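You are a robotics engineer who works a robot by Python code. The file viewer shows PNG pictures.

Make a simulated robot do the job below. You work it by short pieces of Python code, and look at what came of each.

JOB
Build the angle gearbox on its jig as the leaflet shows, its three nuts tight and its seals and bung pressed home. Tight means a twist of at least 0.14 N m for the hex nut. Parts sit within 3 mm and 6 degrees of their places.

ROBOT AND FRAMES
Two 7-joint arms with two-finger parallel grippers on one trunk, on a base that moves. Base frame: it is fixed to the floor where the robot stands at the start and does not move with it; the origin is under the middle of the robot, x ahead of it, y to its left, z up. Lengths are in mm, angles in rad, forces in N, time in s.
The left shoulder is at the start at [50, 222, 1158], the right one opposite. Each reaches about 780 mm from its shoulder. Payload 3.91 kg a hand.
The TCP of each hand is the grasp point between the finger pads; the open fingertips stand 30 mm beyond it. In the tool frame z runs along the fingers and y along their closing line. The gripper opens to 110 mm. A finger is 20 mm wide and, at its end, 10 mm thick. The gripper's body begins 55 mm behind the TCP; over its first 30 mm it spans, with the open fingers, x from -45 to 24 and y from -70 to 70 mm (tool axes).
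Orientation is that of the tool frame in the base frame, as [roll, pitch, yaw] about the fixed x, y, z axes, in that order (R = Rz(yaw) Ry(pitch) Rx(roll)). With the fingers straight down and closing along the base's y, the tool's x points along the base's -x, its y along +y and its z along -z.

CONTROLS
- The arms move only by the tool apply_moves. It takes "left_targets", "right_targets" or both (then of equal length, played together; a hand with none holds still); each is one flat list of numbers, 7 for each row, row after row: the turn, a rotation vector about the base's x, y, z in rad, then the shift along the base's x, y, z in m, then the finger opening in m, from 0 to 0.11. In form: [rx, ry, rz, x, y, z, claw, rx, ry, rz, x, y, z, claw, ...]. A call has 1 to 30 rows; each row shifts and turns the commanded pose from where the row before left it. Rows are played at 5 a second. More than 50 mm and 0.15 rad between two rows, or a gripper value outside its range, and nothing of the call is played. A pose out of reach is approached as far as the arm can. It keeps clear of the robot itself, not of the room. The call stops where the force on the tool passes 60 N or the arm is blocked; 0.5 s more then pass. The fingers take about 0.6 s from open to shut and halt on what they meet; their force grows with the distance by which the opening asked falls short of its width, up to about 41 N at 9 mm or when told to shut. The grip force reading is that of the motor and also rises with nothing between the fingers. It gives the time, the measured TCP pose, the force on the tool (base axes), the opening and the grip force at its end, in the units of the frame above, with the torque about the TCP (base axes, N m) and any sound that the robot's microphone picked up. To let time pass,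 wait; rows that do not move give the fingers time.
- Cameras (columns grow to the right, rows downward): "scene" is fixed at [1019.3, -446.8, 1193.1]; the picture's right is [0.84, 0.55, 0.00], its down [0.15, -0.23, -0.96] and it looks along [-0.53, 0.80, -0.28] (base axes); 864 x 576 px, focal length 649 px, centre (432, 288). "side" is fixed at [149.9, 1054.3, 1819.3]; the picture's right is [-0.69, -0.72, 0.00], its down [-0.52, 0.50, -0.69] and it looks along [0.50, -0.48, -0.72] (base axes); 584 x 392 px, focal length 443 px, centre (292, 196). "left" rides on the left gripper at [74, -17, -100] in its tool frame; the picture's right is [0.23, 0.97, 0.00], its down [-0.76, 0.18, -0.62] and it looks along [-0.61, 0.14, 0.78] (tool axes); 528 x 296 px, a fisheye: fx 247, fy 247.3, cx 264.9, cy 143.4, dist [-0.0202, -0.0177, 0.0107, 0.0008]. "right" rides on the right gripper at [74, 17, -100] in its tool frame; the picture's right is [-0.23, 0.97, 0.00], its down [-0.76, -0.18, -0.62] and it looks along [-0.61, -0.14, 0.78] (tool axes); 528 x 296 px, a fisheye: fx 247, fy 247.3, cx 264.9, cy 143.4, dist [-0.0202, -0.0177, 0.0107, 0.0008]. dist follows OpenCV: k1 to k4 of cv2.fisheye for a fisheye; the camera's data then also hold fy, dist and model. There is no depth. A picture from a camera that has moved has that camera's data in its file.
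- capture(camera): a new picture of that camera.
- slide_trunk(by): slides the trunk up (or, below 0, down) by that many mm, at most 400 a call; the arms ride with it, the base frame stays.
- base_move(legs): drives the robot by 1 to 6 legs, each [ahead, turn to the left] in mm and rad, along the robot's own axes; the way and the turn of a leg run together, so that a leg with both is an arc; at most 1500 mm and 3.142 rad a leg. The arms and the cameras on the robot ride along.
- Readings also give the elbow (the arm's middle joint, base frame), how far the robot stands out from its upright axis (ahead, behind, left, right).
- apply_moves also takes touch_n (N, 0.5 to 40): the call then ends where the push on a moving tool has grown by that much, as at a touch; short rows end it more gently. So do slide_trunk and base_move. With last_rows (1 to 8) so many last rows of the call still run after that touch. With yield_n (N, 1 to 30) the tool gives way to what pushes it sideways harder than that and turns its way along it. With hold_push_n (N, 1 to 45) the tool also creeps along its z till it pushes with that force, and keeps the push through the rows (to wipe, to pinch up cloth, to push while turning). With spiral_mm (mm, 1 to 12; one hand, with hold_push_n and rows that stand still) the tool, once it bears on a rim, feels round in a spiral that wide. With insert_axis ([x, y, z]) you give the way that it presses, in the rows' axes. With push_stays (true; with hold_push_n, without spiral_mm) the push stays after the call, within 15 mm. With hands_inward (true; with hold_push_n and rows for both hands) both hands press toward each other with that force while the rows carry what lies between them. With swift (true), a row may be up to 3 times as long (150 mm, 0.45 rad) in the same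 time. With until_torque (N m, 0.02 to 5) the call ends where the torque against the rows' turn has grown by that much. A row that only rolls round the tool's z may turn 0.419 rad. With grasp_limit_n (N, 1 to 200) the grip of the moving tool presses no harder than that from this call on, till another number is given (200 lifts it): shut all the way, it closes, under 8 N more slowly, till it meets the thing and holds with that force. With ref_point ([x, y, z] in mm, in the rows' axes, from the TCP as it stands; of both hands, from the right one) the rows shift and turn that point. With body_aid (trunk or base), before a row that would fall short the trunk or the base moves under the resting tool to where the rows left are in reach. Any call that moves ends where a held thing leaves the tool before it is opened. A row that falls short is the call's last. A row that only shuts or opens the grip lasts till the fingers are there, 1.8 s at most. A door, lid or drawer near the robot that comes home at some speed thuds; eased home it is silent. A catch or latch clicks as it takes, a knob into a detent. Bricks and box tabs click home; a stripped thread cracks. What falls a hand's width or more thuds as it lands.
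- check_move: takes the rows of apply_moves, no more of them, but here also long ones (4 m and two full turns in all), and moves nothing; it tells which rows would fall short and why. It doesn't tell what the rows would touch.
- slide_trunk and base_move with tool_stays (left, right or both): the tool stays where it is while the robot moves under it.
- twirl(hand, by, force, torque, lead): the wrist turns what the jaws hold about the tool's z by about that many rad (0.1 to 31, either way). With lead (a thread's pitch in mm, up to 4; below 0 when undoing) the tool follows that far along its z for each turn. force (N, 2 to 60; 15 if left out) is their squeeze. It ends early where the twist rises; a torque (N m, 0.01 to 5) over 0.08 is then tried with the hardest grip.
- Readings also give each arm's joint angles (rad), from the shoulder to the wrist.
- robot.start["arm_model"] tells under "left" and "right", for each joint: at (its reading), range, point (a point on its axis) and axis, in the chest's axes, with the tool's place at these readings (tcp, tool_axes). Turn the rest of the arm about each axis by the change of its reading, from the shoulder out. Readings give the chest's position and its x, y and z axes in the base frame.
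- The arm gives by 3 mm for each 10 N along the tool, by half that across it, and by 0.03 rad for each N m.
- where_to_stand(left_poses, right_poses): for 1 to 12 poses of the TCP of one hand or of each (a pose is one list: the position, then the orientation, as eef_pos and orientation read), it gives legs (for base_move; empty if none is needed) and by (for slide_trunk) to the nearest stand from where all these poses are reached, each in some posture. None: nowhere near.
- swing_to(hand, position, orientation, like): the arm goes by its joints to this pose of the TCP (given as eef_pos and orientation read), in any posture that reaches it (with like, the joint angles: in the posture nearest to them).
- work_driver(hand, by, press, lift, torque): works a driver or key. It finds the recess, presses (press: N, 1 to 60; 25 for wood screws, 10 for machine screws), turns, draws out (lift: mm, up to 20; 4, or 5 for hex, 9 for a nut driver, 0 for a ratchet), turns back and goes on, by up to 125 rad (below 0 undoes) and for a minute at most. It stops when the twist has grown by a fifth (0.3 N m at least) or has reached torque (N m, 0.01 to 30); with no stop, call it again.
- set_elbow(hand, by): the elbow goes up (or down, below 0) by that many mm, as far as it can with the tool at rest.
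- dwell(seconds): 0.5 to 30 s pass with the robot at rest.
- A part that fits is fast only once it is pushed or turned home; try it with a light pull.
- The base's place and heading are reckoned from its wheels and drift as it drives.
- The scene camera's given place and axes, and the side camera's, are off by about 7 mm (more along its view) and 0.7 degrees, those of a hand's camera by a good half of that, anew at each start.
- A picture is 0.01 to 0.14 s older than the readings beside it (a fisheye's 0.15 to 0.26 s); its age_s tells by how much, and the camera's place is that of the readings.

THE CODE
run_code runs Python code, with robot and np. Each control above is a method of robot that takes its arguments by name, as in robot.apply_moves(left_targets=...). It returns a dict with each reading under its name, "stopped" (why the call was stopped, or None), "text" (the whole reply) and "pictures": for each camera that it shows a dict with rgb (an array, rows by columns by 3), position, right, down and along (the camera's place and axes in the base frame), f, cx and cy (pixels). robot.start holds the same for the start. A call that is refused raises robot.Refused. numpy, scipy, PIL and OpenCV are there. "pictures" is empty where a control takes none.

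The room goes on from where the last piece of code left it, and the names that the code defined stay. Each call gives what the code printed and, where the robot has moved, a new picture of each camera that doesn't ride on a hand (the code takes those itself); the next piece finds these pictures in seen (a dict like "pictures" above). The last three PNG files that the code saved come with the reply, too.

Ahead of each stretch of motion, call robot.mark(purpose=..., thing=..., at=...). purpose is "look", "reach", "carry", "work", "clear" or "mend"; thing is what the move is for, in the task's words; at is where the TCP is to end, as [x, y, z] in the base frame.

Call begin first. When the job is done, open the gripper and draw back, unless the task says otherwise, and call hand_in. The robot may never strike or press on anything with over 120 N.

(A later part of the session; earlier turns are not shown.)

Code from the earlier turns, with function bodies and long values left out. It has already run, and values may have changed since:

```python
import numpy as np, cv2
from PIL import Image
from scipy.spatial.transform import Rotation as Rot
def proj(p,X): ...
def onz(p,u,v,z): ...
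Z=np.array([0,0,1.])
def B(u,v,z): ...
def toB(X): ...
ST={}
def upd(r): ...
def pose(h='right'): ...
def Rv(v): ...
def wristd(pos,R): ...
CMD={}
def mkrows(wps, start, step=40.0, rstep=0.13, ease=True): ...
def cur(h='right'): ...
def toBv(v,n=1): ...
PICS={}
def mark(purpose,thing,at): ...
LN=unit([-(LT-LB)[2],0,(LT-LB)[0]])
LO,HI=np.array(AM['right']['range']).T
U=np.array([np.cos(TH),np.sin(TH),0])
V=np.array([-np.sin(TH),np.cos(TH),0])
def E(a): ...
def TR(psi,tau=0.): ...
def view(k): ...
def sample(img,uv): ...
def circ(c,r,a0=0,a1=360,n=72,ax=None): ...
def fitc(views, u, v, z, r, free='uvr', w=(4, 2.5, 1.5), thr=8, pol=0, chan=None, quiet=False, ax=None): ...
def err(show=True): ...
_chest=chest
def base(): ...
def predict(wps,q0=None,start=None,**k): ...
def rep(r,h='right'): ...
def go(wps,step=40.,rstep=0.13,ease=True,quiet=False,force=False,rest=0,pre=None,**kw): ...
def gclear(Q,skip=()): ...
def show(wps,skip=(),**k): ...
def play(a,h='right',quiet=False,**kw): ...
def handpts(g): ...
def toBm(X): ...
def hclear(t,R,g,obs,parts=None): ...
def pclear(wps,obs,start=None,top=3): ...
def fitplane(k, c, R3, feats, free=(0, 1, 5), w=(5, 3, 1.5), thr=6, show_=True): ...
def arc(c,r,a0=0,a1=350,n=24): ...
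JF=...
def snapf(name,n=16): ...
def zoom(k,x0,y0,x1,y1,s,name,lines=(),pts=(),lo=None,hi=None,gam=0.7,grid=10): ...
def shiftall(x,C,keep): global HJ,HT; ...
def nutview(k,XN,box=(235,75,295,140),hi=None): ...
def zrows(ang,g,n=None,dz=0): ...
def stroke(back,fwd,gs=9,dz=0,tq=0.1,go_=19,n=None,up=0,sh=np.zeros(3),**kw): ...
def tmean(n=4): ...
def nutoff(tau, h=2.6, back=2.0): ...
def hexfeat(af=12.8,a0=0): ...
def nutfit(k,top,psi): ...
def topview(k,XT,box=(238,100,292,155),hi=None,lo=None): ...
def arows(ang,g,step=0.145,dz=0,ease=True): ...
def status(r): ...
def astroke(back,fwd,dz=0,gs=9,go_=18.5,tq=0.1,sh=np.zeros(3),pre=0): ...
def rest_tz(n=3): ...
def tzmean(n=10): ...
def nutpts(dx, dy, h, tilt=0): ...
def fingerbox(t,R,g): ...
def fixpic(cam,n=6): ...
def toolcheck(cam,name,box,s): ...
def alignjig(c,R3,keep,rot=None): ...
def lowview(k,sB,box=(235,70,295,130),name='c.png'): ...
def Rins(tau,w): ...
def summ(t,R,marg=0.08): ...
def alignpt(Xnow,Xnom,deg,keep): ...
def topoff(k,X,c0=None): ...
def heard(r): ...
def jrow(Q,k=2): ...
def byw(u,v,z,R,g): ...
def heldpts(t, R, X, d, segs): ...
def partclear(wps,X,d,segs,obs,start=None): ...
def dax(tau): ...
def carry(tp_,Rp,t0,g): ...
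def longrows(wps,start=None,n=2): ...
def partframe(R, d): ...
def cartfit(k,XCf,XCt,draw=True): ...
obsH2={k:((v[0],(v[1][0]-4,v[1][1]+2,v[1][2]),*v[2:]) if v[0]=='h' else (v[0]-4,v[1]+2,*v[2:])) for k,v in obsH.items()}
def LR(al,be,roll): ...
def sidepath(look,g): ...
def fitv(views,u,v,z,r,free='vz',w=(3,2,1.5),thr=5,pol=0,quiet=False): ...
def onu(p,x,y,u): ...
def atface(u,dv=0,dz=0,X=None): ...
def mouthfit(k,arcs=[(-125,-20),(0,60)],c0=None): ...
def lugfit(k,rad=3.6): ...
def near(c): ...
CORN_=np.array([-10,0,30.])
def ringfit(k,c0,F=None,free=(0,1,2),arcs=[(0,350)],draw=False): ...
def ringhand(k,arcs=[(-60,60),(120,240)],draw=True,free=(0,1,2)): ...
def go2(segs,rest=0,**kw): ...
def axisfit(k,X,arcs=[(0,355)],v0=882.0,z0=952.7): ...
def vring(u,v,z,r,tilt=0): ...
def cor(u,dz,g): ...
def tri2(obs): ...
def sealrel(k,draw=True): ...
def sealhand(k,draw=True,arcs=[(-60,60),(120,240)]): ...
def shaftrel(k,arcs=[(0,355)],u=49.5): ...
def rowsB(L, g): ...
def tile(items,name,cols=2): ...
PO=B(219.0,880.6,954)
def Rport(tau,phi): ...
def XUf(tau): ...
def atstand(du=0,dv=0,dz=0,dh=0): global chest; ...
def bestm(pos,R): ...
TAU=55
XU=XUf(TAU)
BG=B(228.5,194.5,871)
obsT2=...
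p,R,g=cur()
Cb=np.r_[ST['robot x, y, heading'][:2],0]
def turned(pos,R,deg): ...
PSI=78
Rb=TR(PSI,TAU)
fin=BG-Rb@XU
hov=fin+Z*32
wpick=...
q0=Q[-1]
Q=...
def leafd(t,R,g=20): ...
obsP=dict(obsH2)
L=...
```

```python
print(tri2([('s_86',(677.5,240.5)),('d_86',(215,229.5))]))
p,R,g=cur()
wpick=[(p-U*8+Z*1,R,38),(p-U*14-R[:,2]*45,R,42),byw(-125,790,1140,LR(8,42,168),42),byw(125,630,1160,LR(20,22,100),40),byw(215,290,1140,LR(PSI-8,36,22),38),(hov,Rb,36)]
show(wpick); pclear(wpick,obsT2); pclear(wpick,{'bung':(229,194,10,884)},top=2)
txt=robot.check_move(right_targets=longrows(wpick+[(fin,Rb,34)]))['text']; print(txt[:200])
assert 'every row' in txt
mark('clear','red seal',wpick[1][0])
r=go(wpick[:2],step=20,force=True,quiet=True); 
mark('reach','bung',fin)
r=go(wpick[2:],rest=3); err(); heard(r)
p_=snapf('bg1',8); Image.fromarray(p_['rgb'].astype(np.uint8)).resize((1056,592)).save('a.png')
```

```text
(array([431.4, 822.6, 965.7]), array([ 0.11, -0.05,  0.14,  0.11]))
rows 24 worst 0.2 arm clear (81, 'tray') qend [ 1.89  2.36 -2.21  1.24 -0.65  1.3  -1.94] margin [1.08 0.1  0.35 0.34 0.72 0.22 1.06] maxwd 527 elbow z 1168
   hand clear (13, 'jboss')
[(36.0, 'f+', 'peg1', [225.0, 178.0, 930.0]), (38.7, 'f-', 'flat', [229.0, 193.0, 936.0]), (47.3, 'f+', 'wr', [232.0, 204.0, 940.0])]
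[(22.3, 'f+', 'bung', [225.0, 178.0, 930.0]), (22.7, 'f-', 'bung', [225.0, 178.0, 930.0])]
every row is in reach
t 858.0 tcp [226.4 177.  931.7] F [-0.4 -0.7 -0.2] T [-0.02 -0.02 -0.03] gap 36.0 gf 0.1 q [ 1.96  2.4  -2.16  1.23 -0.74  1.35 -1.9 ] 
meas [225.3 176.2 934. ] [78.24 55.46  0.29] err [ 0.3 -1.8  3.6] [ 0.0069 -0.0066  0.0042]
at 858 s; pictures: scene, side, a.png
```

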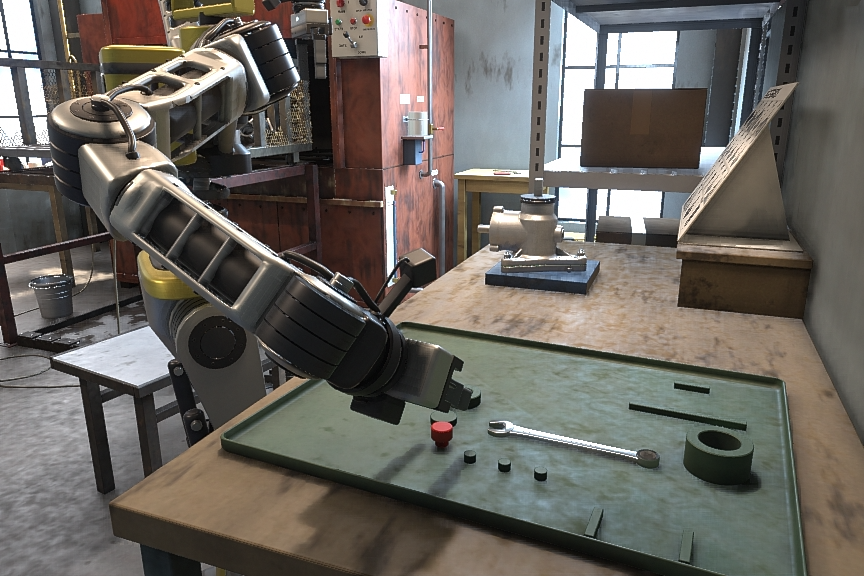

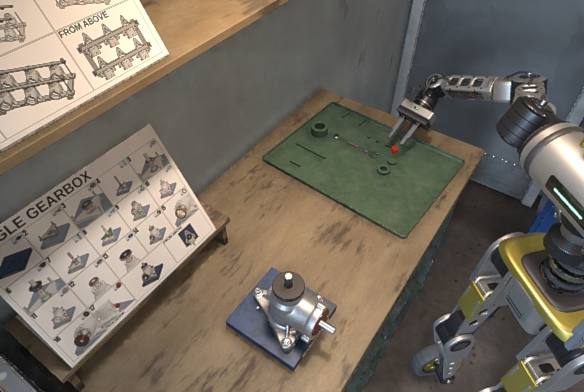

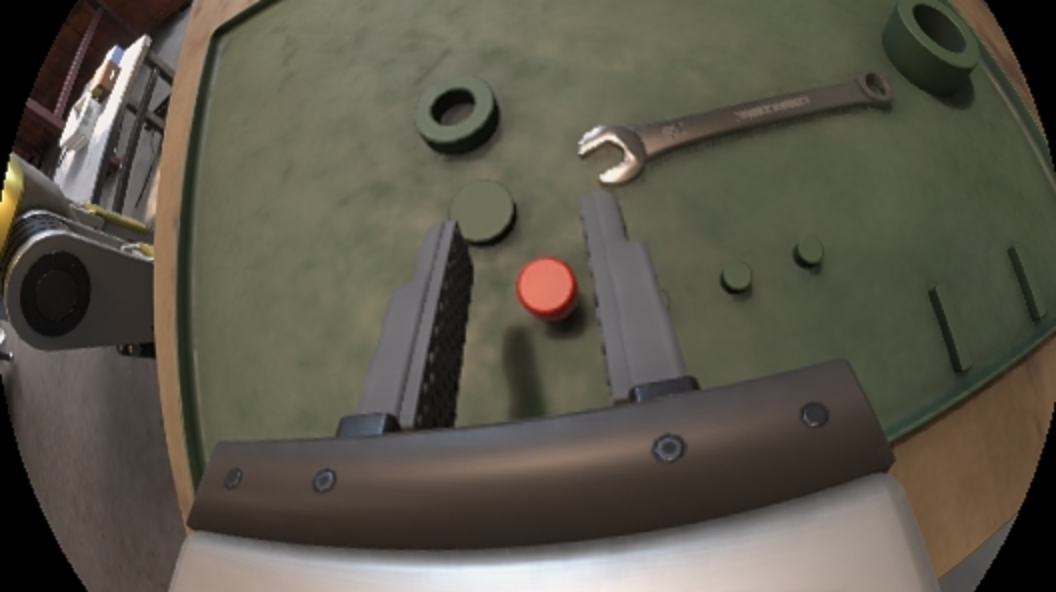

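```python
def cyl(c,r,h0,h1,ax=None,d=None):
    d=Z if d is None else d
    return [circ(c+d*h0,r,ax=ax),circ(c+d*h1,r,ax=ax)]
def sil(p,prims):
    # convex-hull outline (pixels) of circles
    from scipy.spatial import ConvexHull
    P=np.vstack([proj(p,c) for c in prims]); return P[ConvexHull(P).vertices]
def redmask_edges(k,c,rad=24,n=72,ups=4):
    p=view(k); im=p['rgb'].astype(np.float32); m=(im[...,0]-im[...,1])/(im[...,0]+im[...,1]+20); px=proj(p,c)[0]
    an=np.radians(np.arange(n)*360/n); s=np.arange(2,rad,0.2); D=np.stack([np.cos(an),np.sin(an)],1)
    pr=sample(np.dstack([m,m,m]),px+s[None,:,None]*D[:,None,:])[...,0]; out=[]
    for d,f in zip(D,pr):
        ins=np.where(f>0.14)[0]
        if len(ins) and ins[-1]<len(s)-3: out.append(px+d*s[ins[-1]])
    return np.array(out)
xb=fitc([('bg1',-20,180)],229,194,882.6,10,'uvr',thr=8,chan=(1,-1,0))
xt=fitc([('bg1',0,355)],xb[0],xb[1],883.6,9.2,'uvr',thr=8,w=(1.5,1.2),pol=-1)
c=B(xb[0],xb[1],883.6)
L=cyl(c,10,-1,-12.5)+cyl(c,6.5,-13,-19.6)
zoom('bg1',245,115,305,175,15,'a.png',lines=L,lo=0,hi=255,gam=0.8)
zoom('s_815',420,410,465,455,20,'b.png',lines=cyl(B(230.3,191.6,883.6),10,-1,-12.5)+cyl(B(230.3,191.6,883.6),6.5,-13,-19.6),lo=0,hi=200)
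t,R=view('bg1')['tcp']; print('corner',toB(t+R@CORN_))
```

```text
{'u': 229.57, 'v': 193.89, 'z': 882.6, 'r': 11.03} n 72 med 0.08 inl 1.0
{'u': 229.68, 'v': 193.62, 'z': 883.6, 'r': 9.66} n 72 med 0.08 inl 1.0
corner [229.3 194.8 908.7]
at 858 s; pictures: a.png, b.png
```

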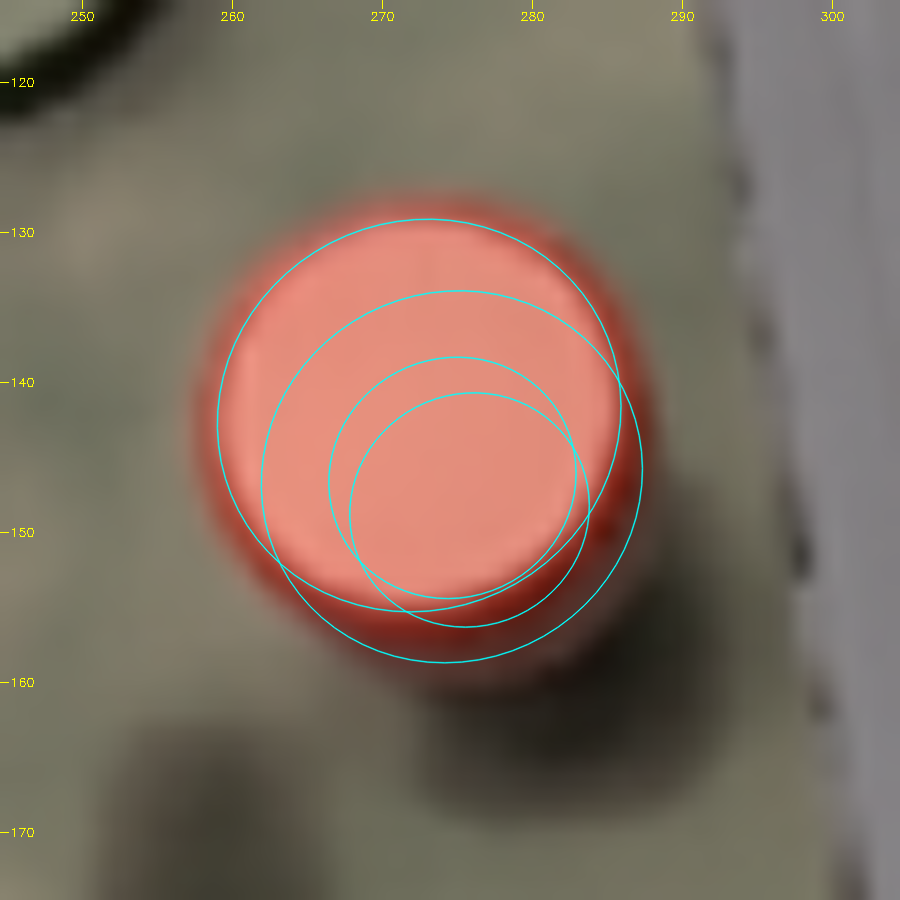

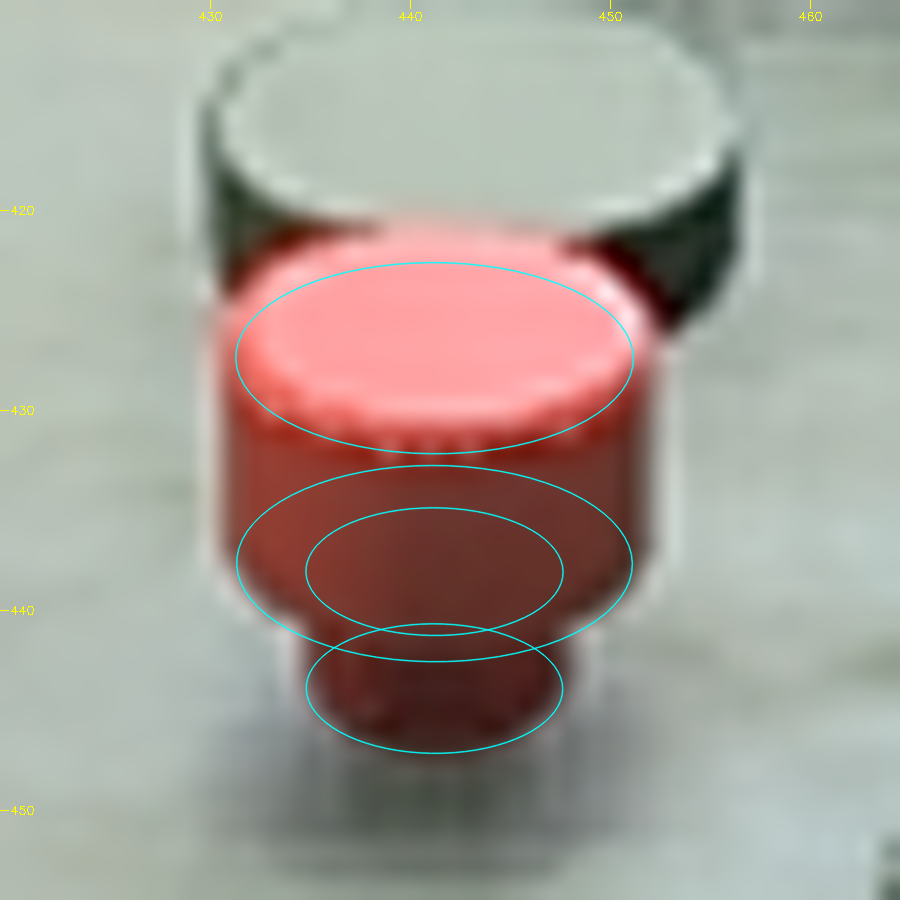

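```python
cg=B(229.6,193.7,874.0)+E(PSI)*2.0+V*1.0
p,R,g=cur()
r=go([(cg-R@CORN_,R,34)],step=10,rest=3); err()
def bungrel(k,draw=True):
    xt=fitc([(k,0,355)],229.6,193.7,885,9.6,'uvr',thr=8,w=(3,2,1.2),pol=-1)
    t,R=view(k)['tcp']; co=t+R@CORN_; d=B(*xt[:3])-co
    print('corner',toB(co),'bung top-corner: along E',round(d@E(PSI),2),'y',round(d@R[:,1],2),'z',round(d[2],2))
    if draw: zoom(k,215,80,315,180,9,'a.png',lines=[circ(B(*xt[:3]),xt[3])],lo=0,hi=255,gam=0.8)
    return xt
snapf('bg2',8); xt=bungrel('bg2')
x=fitc(['bg1','bg2'],xt[0],xt[1],885,9.6,'uvzr',thr=8,w=(2,1.2),pol=-1)
PICS['s_87']=fixpic('S0',10); zoom('s_87',390,385,480,460,11,'b.png',lo=0,hi=200)
```

```text
t 859.5 tcp [227.3 175.4 901.2] F [-0.5  0.1  0.7] T [ 0.01 -0.02  0.01] gap 33.8 gf 0.1 q [ 2.06  2.38 -2.26  1.12 -0.76  1.36 -1.97] 
meas [226.1 176.7 902.3] [78.22 55.45  0.2 ] err [-0.  -1.6  2.9] [ 0.007  -0.005   0.0038]
{'u': 228.68, 'v': 194.98, 'z': 885.0, 'r': 9.59} n 72 med 0.12 inl 0.96
corner [230.1 195.3 877. ] bung top-corner: along E -0.59 y -1.27 z 7.97
{'u': 230.08, 'v': 186.51, 'z': 905.36, 'r': 8.19} n 124 med 0.22 inl 0.86
at 860 s; pictures: scene, side, a.png, b.png
```

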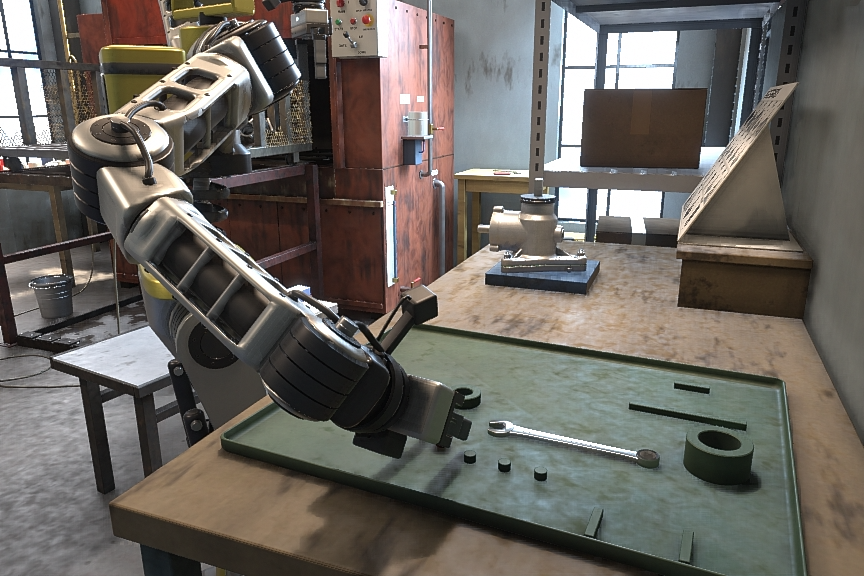

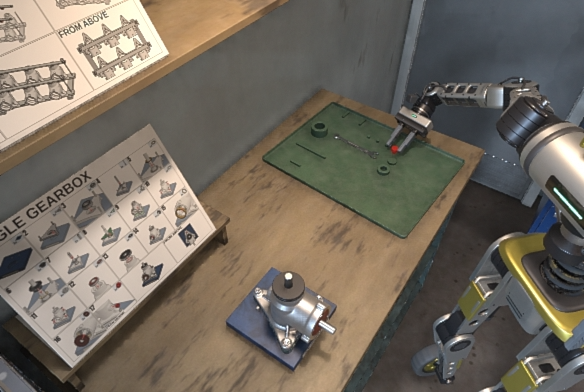

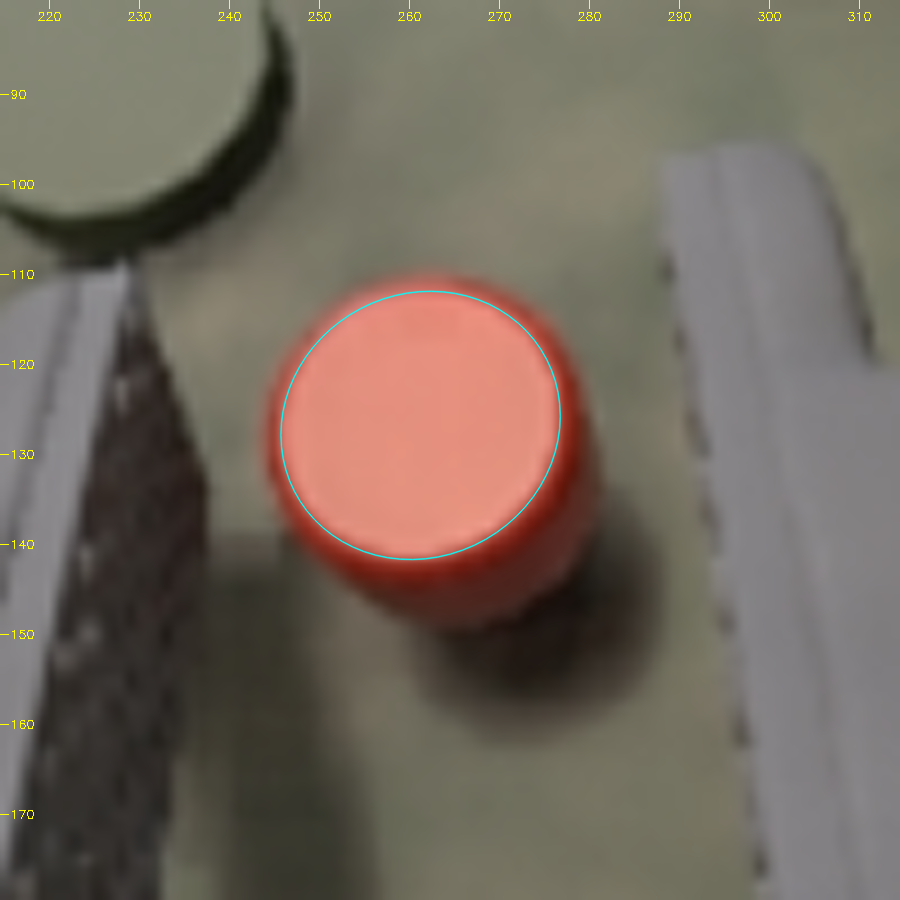

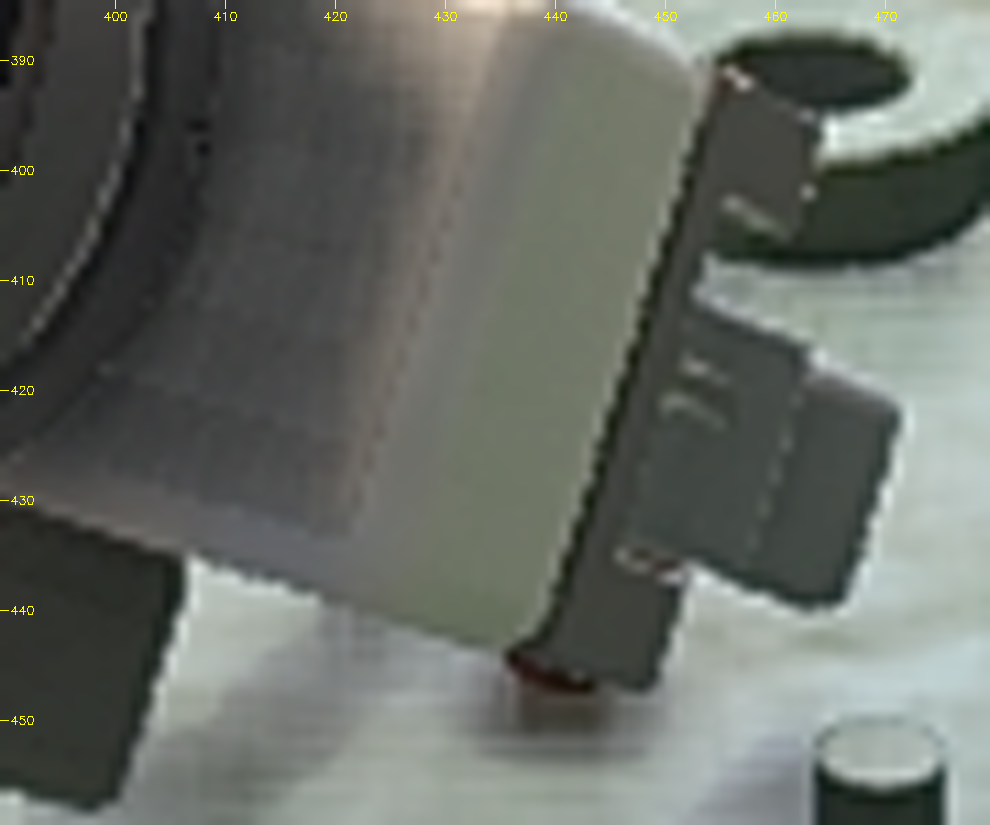

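```python
t,R=view('bg2')['tcp']; print(proj(view('s_87'),np.array([t+R@np.array([-10,27,30]),t+R@np.array([10,27,30])])).round(1))
d=-Z*2.0+E(PSI)*1.1-R[:,1]*1.0
rows=[[0,0,0,*(d/2000),0.031],[0,0,0,*(d/2000),0.028],[0,0,0,0,0,0,0.028],[0,0,0,0,0,0,0.028]]
r=play(rows); err()
snapf('bg3',8); xt=bungrel('bg3')
```

```text
[[465.3 437.7]
 [471.1 418.1]]
t 860.4 tcp [227.5 177.7 899.1] F [-0.4 -0.6  0.1] T [ 0.01 -0.    0.01] gap 27.7 gf 0.1 q [ 2.06  2.38 -2.26  1.13 -0.76  1.35 -1.97] 
meas [227.3 177.2 899.9] [78.23 55.45  0.27] err [ 2.  -2.4  2.5] [ 0.0067 -0.0062  0.004 ]
{'u': 230.47, 'v': 193.5, 'z': 885.0, 'r': 9.52} n 71 med 0.12 inl 0.94
corner [231.3 195.8 874.6] bung top-corner: along E -2.4 y -0.34 z 10.39
at 860 s; pictures: scene, side, a.png
```

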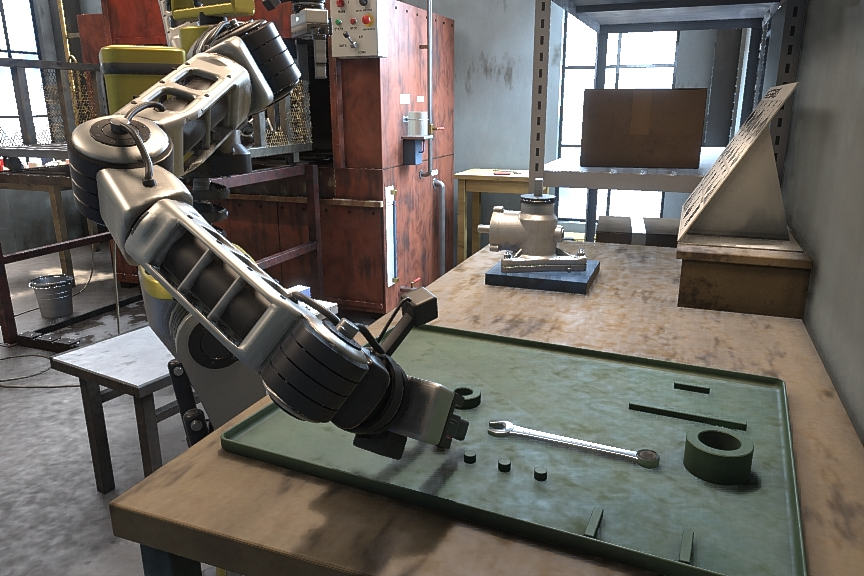

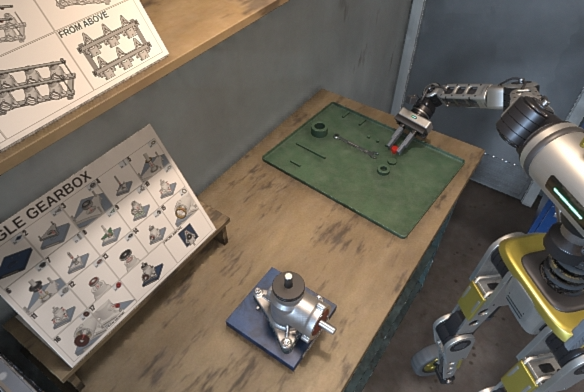

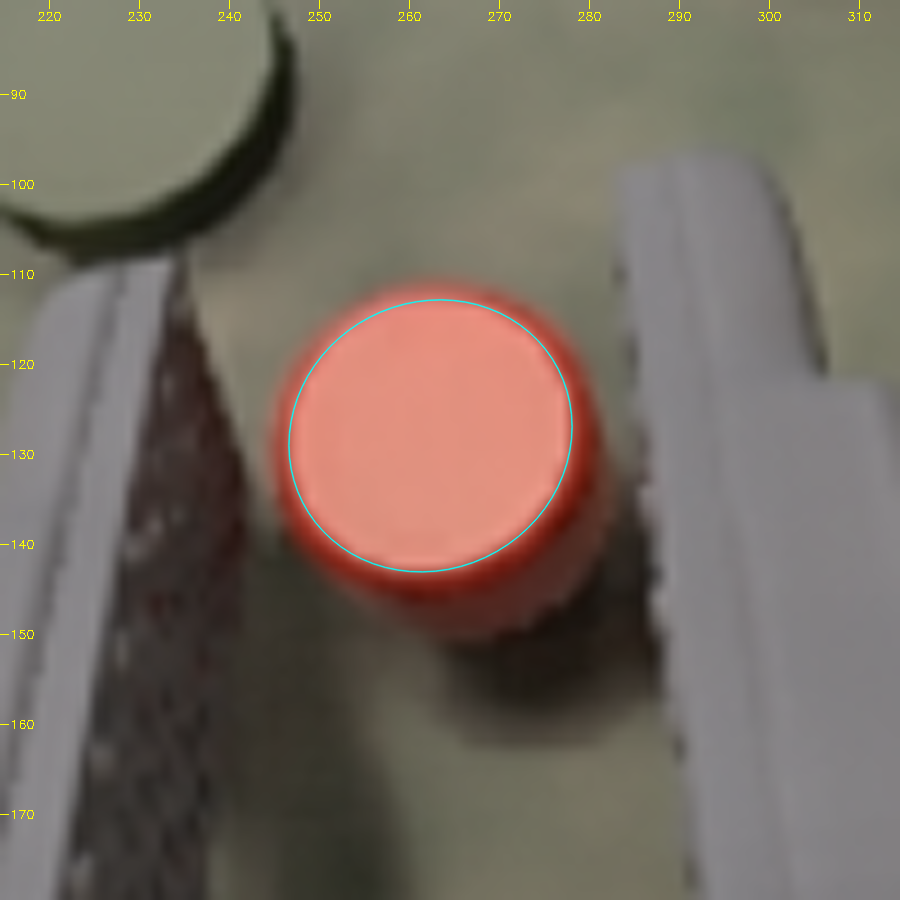

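```python
r=play([[0,0,0,0,0,0,g_/1000] for g_ in(24,21,18,14,14,14)])
snapf('bg4',8); xt=bungrel('bg4')
t,R=view('bg4')['tcp']; XBt=R.T@(B(*xt[:3])-t); DB=R.T@-Z; print(XBt.round(2),DB.round(3),dax(55).round(3))
assert 19<ST['right_finger_gap']<23
Rp=Rport(TAU,18); mark('carry','bung',PO-Rp@XU)
p,R,g=cur(); r=go([(p+Z*4,R,13),(p+Z*70,R,13)],step=25,rest=2)
snapf('bg5',8)
def bunghand(k,draw=True,rt=9.55):
    t,R=view(k)['tcp']; F=partframe(R,DB); c,F2,L=fitplane(k,t+R@XBt,F,[arc((0,0),rt,0,355,60)],free=(0,1),w=(2,1.2),thr=8)
    if draw: zoom(k,215,80,315,180,9,'b.png',lines=L+[circ(c+R@DB*12.5,10.8,ax=(F[:,0],F[:,1])),circ(c+R@DB*21,6.7,ax=(F[:,0],F[:,1]))],lo=0,hi=255,gam=0.8)
    return R.T@(c-t)
print(bunghand('bg5').round(2))
PICS['s_88']=fixpic('S0',10); c=proj(view('s_88'),pose()[0])[0].astype(int); zoom('s_88',c[0]-45,c[1]-30,c[0]+55,c[1]+55,10,'c.png',lo=0,hi=200)
```

```text
t 862.0 tcp [227.4 177.6 899. ] F [-0.3  0.2  0.4] T [0.02 0.02 0.01] gap 20.5 gf 25.4 q [ 2.06  2.38 -2.26  1.13 -0.76  1.35 -1.97] 
{'u': 230.44, 'v': 193.24, 'z': 885.0, 'r': 9.51} n 72 med 0.17 inl 0.96
corner [231.2 195.6 874.5] bung top-corner: along E -2.5 y -0.2 z 10.51
[-2.77 -0.2  21.97] [-0.823 -0.004  0.567] [-0.819  0.     0.574]
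t 863.2 tcp [226.2 178.2 970.4] F [ 0.4  0.1 -0.9] T [-0.    0.03 -0.01] gap 20.4 gf 32.5 q [ 1.88  2.42 -2.05  1.32 -0.74  1.37 -1.82] 
plane bg5 [ 0.   -0.02  0.  ] [0. 0. 0.] 60 0.17 0.95
[-2.77 -0.21 21.97]
at 863 s; pictures: scene, side, a.png, b.png, c.png
```

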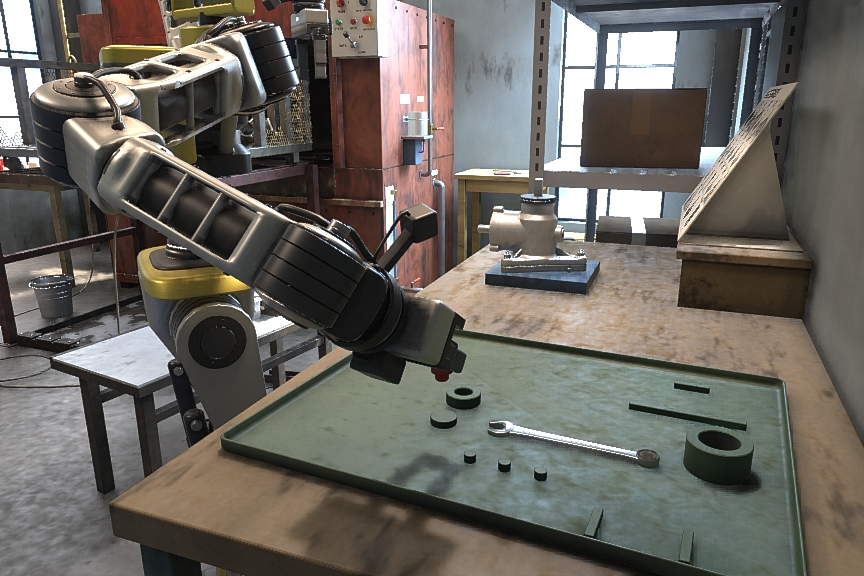

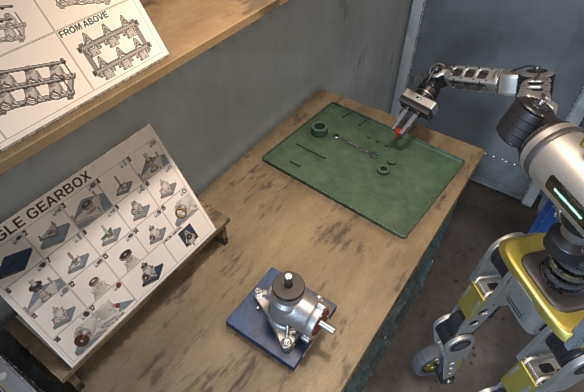

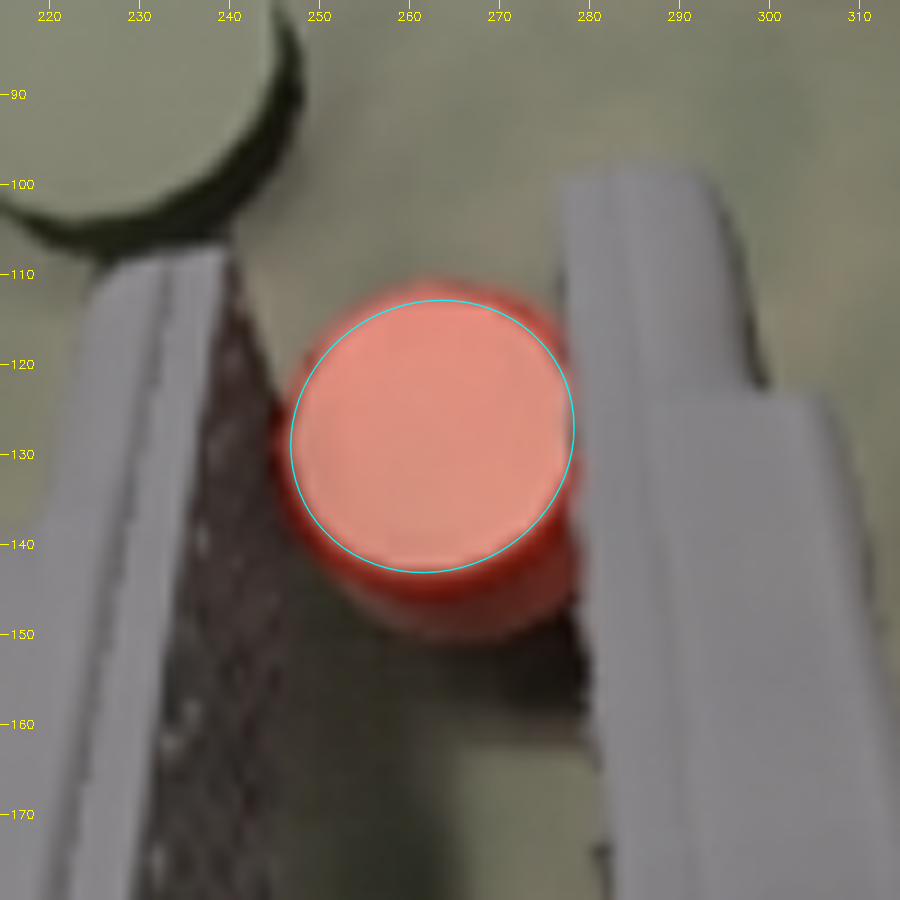

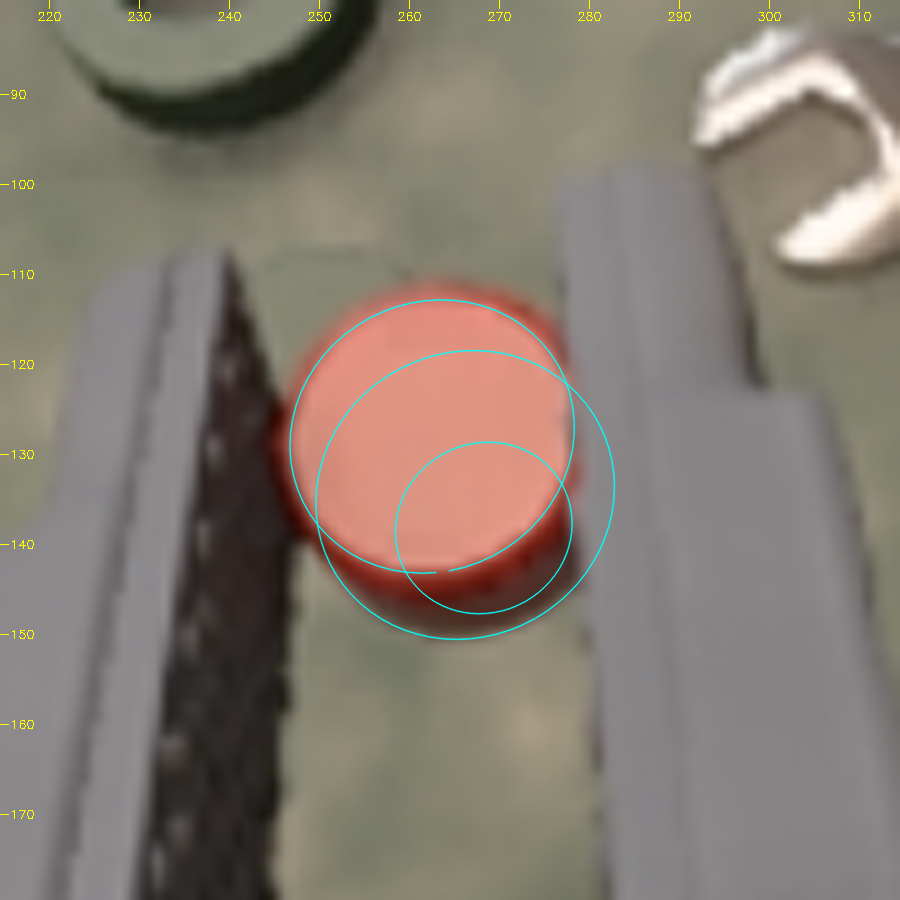

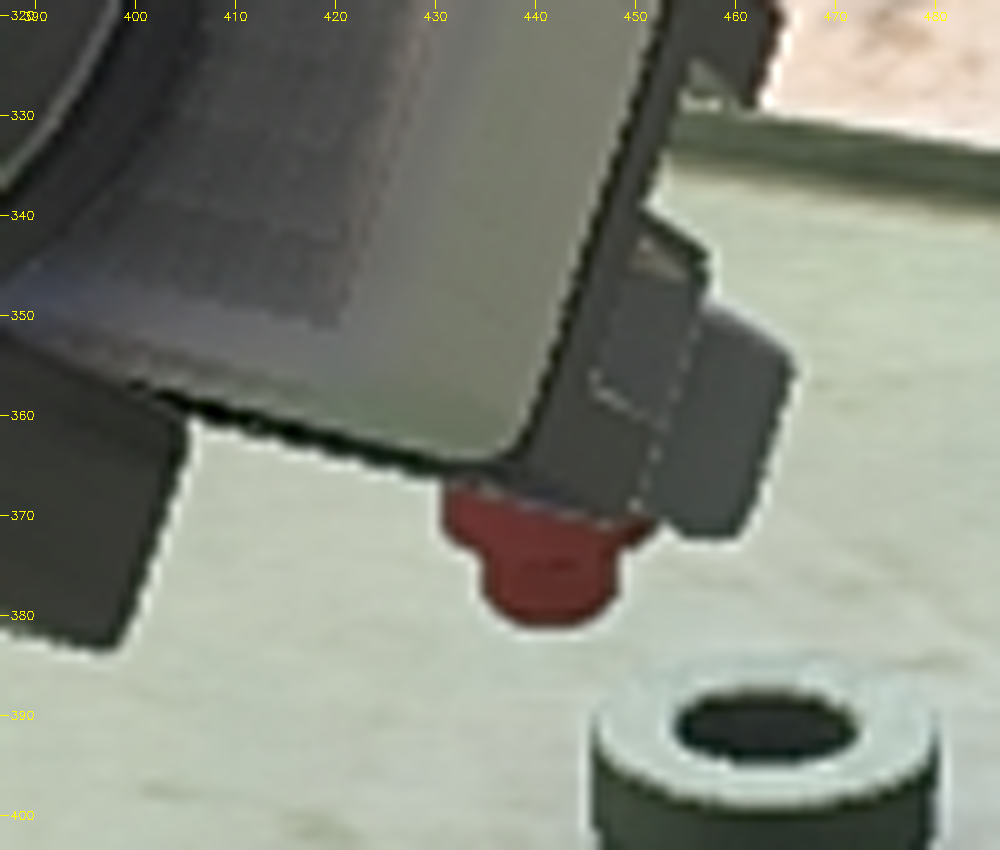

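```python
PICS['s_89']=fixpic('S0',10); PICS['d_89']=fixpic('D0',10)
r=upd(robot.base_move(legs=[[0,float(np.radians(40))]])); CMD.pop('right',None); rep(r); print(base(),r['stopped'])
p_=snapf('bg6',8); Image.fromarray(p_['rgb'].astype(np.uint8)).resize((1056,592)).save('a.png')
print(bunghand('bg6',False).round(2)); print(len(JF))
```

```text
t 865.6 tcp [307.2 571.  970.7] F [0.2 0.4 0. ] T [ 0.01 -0.01  0.02] gap 20.4 gf 32.2 q [ 1.87  2.42 -2.05  1.32 -0.74  1.36 -1.82] 
(array([-298.5,  490.6]), np.float64(86.6)) None
plane bg6 [ 0.16 -0.01  0.  ] [0. 0. 0.] 58 0.25 0.91
[-2.85 -0.2  21.85]
4
at 866 s; pictures: scene, side, a.png
```

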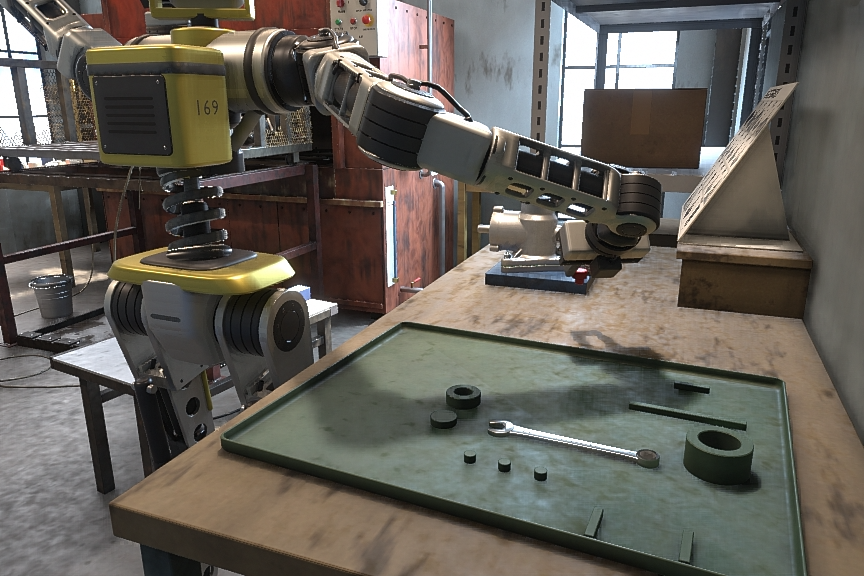

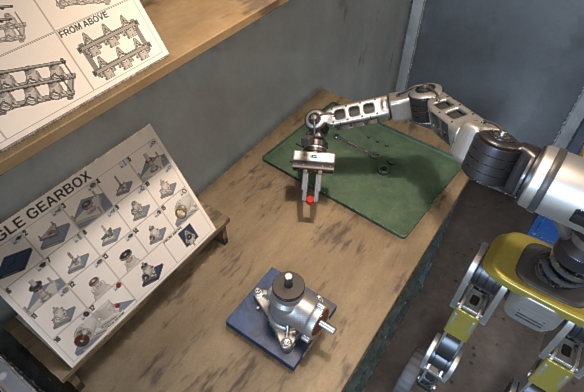

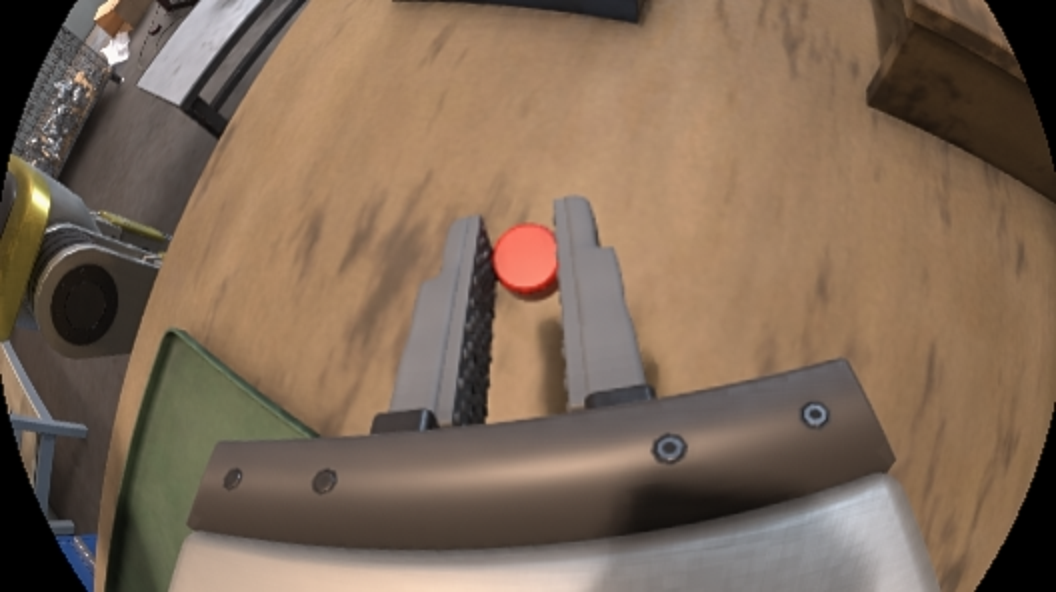

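```python
PT={}
PICS['s_90']=fixpic('S0',10); PICS['d_90']=fixpic('D0',10)
def redc(k,X,w=9):
    p=view(k); c=proj(p,X)[0]
    for i in range(3):
        x0,y0=int(round(c[0]))-w,int(round(c[1]))-w; im=p['rgb'][y0:y0+2*w+1,x0:x0+2*w+1].astype(np.float32)
        m=np.clip((im[...,0]-im[...,1])/(im[...,0]+im[...,1]+20)-0.2,0,None); yy,xx=np.mgrid[0:2*w+1,0:2*w+1]
        c=np.array([x0+(m*xx).sum()/m.sum(),y0+(m*yy).sum()/m.sum()])
    return c
for kh,kd in(('bg5','d_89'),('bg6','d_90')):
    t,R=view(kh)['tcp']; X=t+R@(XBt+DB*4); c=redc(kd,X); print(kh,toB(X),'side sees',toB(onz(view(kd),*c,X[2])), c.round(1))
p6=view('bg6')
print('jig corner',toB(onz(p6,319.3,11.3,860)),'tray corner',toB(onz(p6,85,164,874)),'box foot',toB(onz(p6,433.5,53,860)))
print([ (a[0].round(1),a[-1].round(1)) for a,b in JF])
print('box foot',tri2([('s_86',(678,305.5)),('d_86',(227,242))]))
Lj=[np.array([B(190.5+a,879+b,z) for a,b in[(-90,-90),(90,-90),(90,90),(-90,90),(-90,-90)]]) for z in(860,885.2)]
zoom('bg6',170,0,470,80,4,'a.png',lines=Lj,lo=0,hi=200)
```

```text
bg5 [230.  193.3 951.3] side sees [233.6 190.6 951.3] [397.3 131.3]
bg6 [298.8 584.2 952.9] side sees [300.3 593.4 952.9] [309.6 199.5]
jig corner [288.4 785.9 860. ] tray corner [ 51.1 496.2 874. ] box foot [445.9 768.1 860. ]
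[(array([ 95.2, -85.3]), array([95.2, 85.3])), (array([-95.2, -85.3]), array([-95.2,  85.3])), (array([-90.2,  90.3]), array([90.2, 90.3])), (array([-90.2, -90.3]), array([ 90.2, -90.3]))]
box foot (array([442.8, 780.6, 861.1]), array([-0.04,  0.02, -0.06, -0.05]))
at 866 s; pictures: a.png
```

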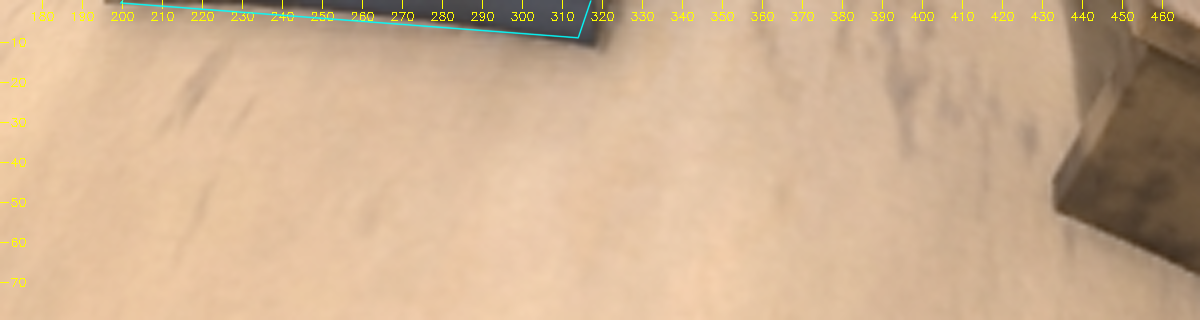

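```python
C=np.r_[ST['robot x, y, heading'][:2],0]; shiftall(np.r_[0.5*U[:2]*0,np.radians(-1.05)],C,('bg6',)); print(base())
p6=view('bg6'); print('jig corner',toB(onz(p6,319.3,11.3,860)),'box foot',toB(onz(p6,433.5,53,860)))
PHI=18; Rp0=Rport(55.4,PHI)
# make the held bung's axis exactly -U
ax=np.cross(Rp0@DB,-U); Rp=Rv(ax)@Rp0; print(toBv(Rp@DB*100))
XBu=XBt+DB*12.6; XBs=XBt+DB*21
PO=B(219.0,880.6,954); Wd=-Z*np.cos(np.radians(PHI))+V*np.sin(np.radians(PHI))
tp=PO-Rp@XBu; print(toB(tp))
p,R,g=cur()
mid=(tp+U*30-V*130+Z*55,Rv(Rot.from_matrix(R@Rp.T).as_rotvec()*0.33)@Rp,13)
pre1=(tp+U*17-Wd*34,Rp,13)
w=[mid,pre1]; wall=w+[(tp+U*14,Rp,13),(tp,Rp,13)]
show(wall,skip=('jig','jhous','jboss','jshaft','jgear','jtube')); pclear(w,obsP); partclear(w,XBt,DB,[(0,12.6,11),(12.6,21,7)],obsP)
a,pp=mkrows(w,cur(),12,0.06); print(min((leafd(t,R),toB(t).tolist()) for t,R,g in pp if toB(t)[1]>760))
print(robot.check_move(right_targets=longrows(wall))['text'][:300])
```

```text
(array([-298.5,  490.6]), np.float64(87.6))
jig corner [282.9 796.6 860. ] box foot [440.6 781.7 860. ]
[-100.    0.    0.]
[246.3 875.4 969.7]
rows 19 worst 0.1 arm clear (69, 'leaflet') qend [ 1.02  1.38 -1.34  1.   -0.8   1.34  0.83] margin [1.13 0.15 0.53 0.87 2.04 0.59 1.28] maxwd 545 elbow z 1179
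   hand clear (19, 'leaflet')
[(26.2, 'f-', 'port', [263.0, 865.0, 1002.0]), (26.3, 'f+', 'port', [263.0, 865.0, 1002.0]), (32.3, 'f-', 'body', [263.0, 865.0, 1002.0])]
part [(15.1, 'port', [263.0, 865.0, 1002.0]), (17.9, 'port', [264.0, 860.0, 1004.0])]
((27.7, 'cam'), [263.3, 864.9, 1002.0])
every row is in reach
at 866 s; pictures: scene, side
```

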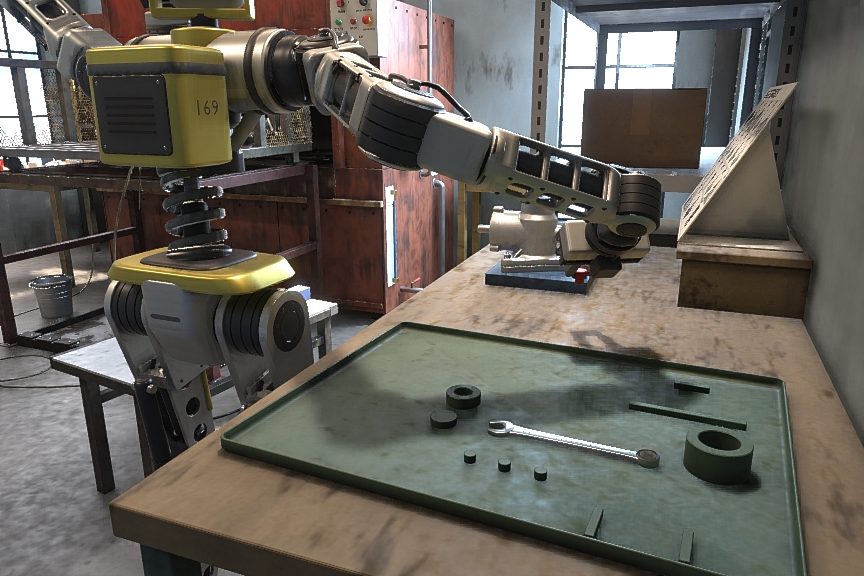

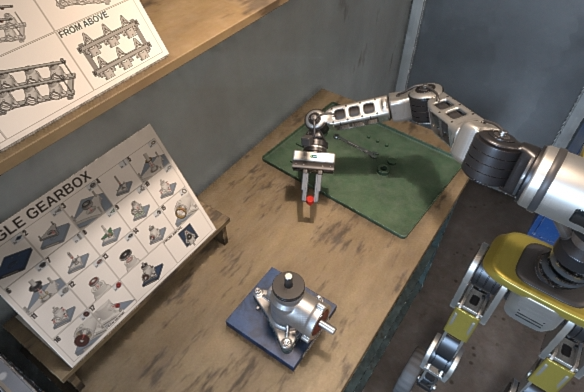

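```python
mark('carry','bung',tp)
r=go(w,step=30,rest=3); err(); heard(r)
p_=snapf('bg7',16); Image.fromarray(p_['rgb'].astype(np.uint8)).resize((1056,592)).save('a.png')
print(bunghand('bg7',False).round(2))
zoom('bg7',215,50,315,170,8,'b.png',lines=[circ(PO,10.3,ax=(V,Z)),circ(PO,7.2,ax=(V,Z)),circ(PO-U*1.5,15.5,ax=(V,Z))],lo=0,hi=200)
```

```text
t 869.7 tcp [ 262.3  863.5 1005.6] F [ 0.1  0.3 -0.3] T [ 0.01 -0.02  0.02] gap 20.4 gf 32.6 q [ 1.03  1.44 -1.26  1.01 -0.83  1.43  0.86] 
meas [ 262.2  862.6 1005.8] [  0.23 -35.68 -18.16] err [-1.2 -2.3  3.8] [ 0.0028 -0.003  -0.0016]
plane bg7 [-0.31 -0.32  0.  ] [0. 0. 0.] 34 0.29 0.76
[-2.59 -0.52 22.23]
at 870 s; pictures: scene, side, a.png, b.png
```

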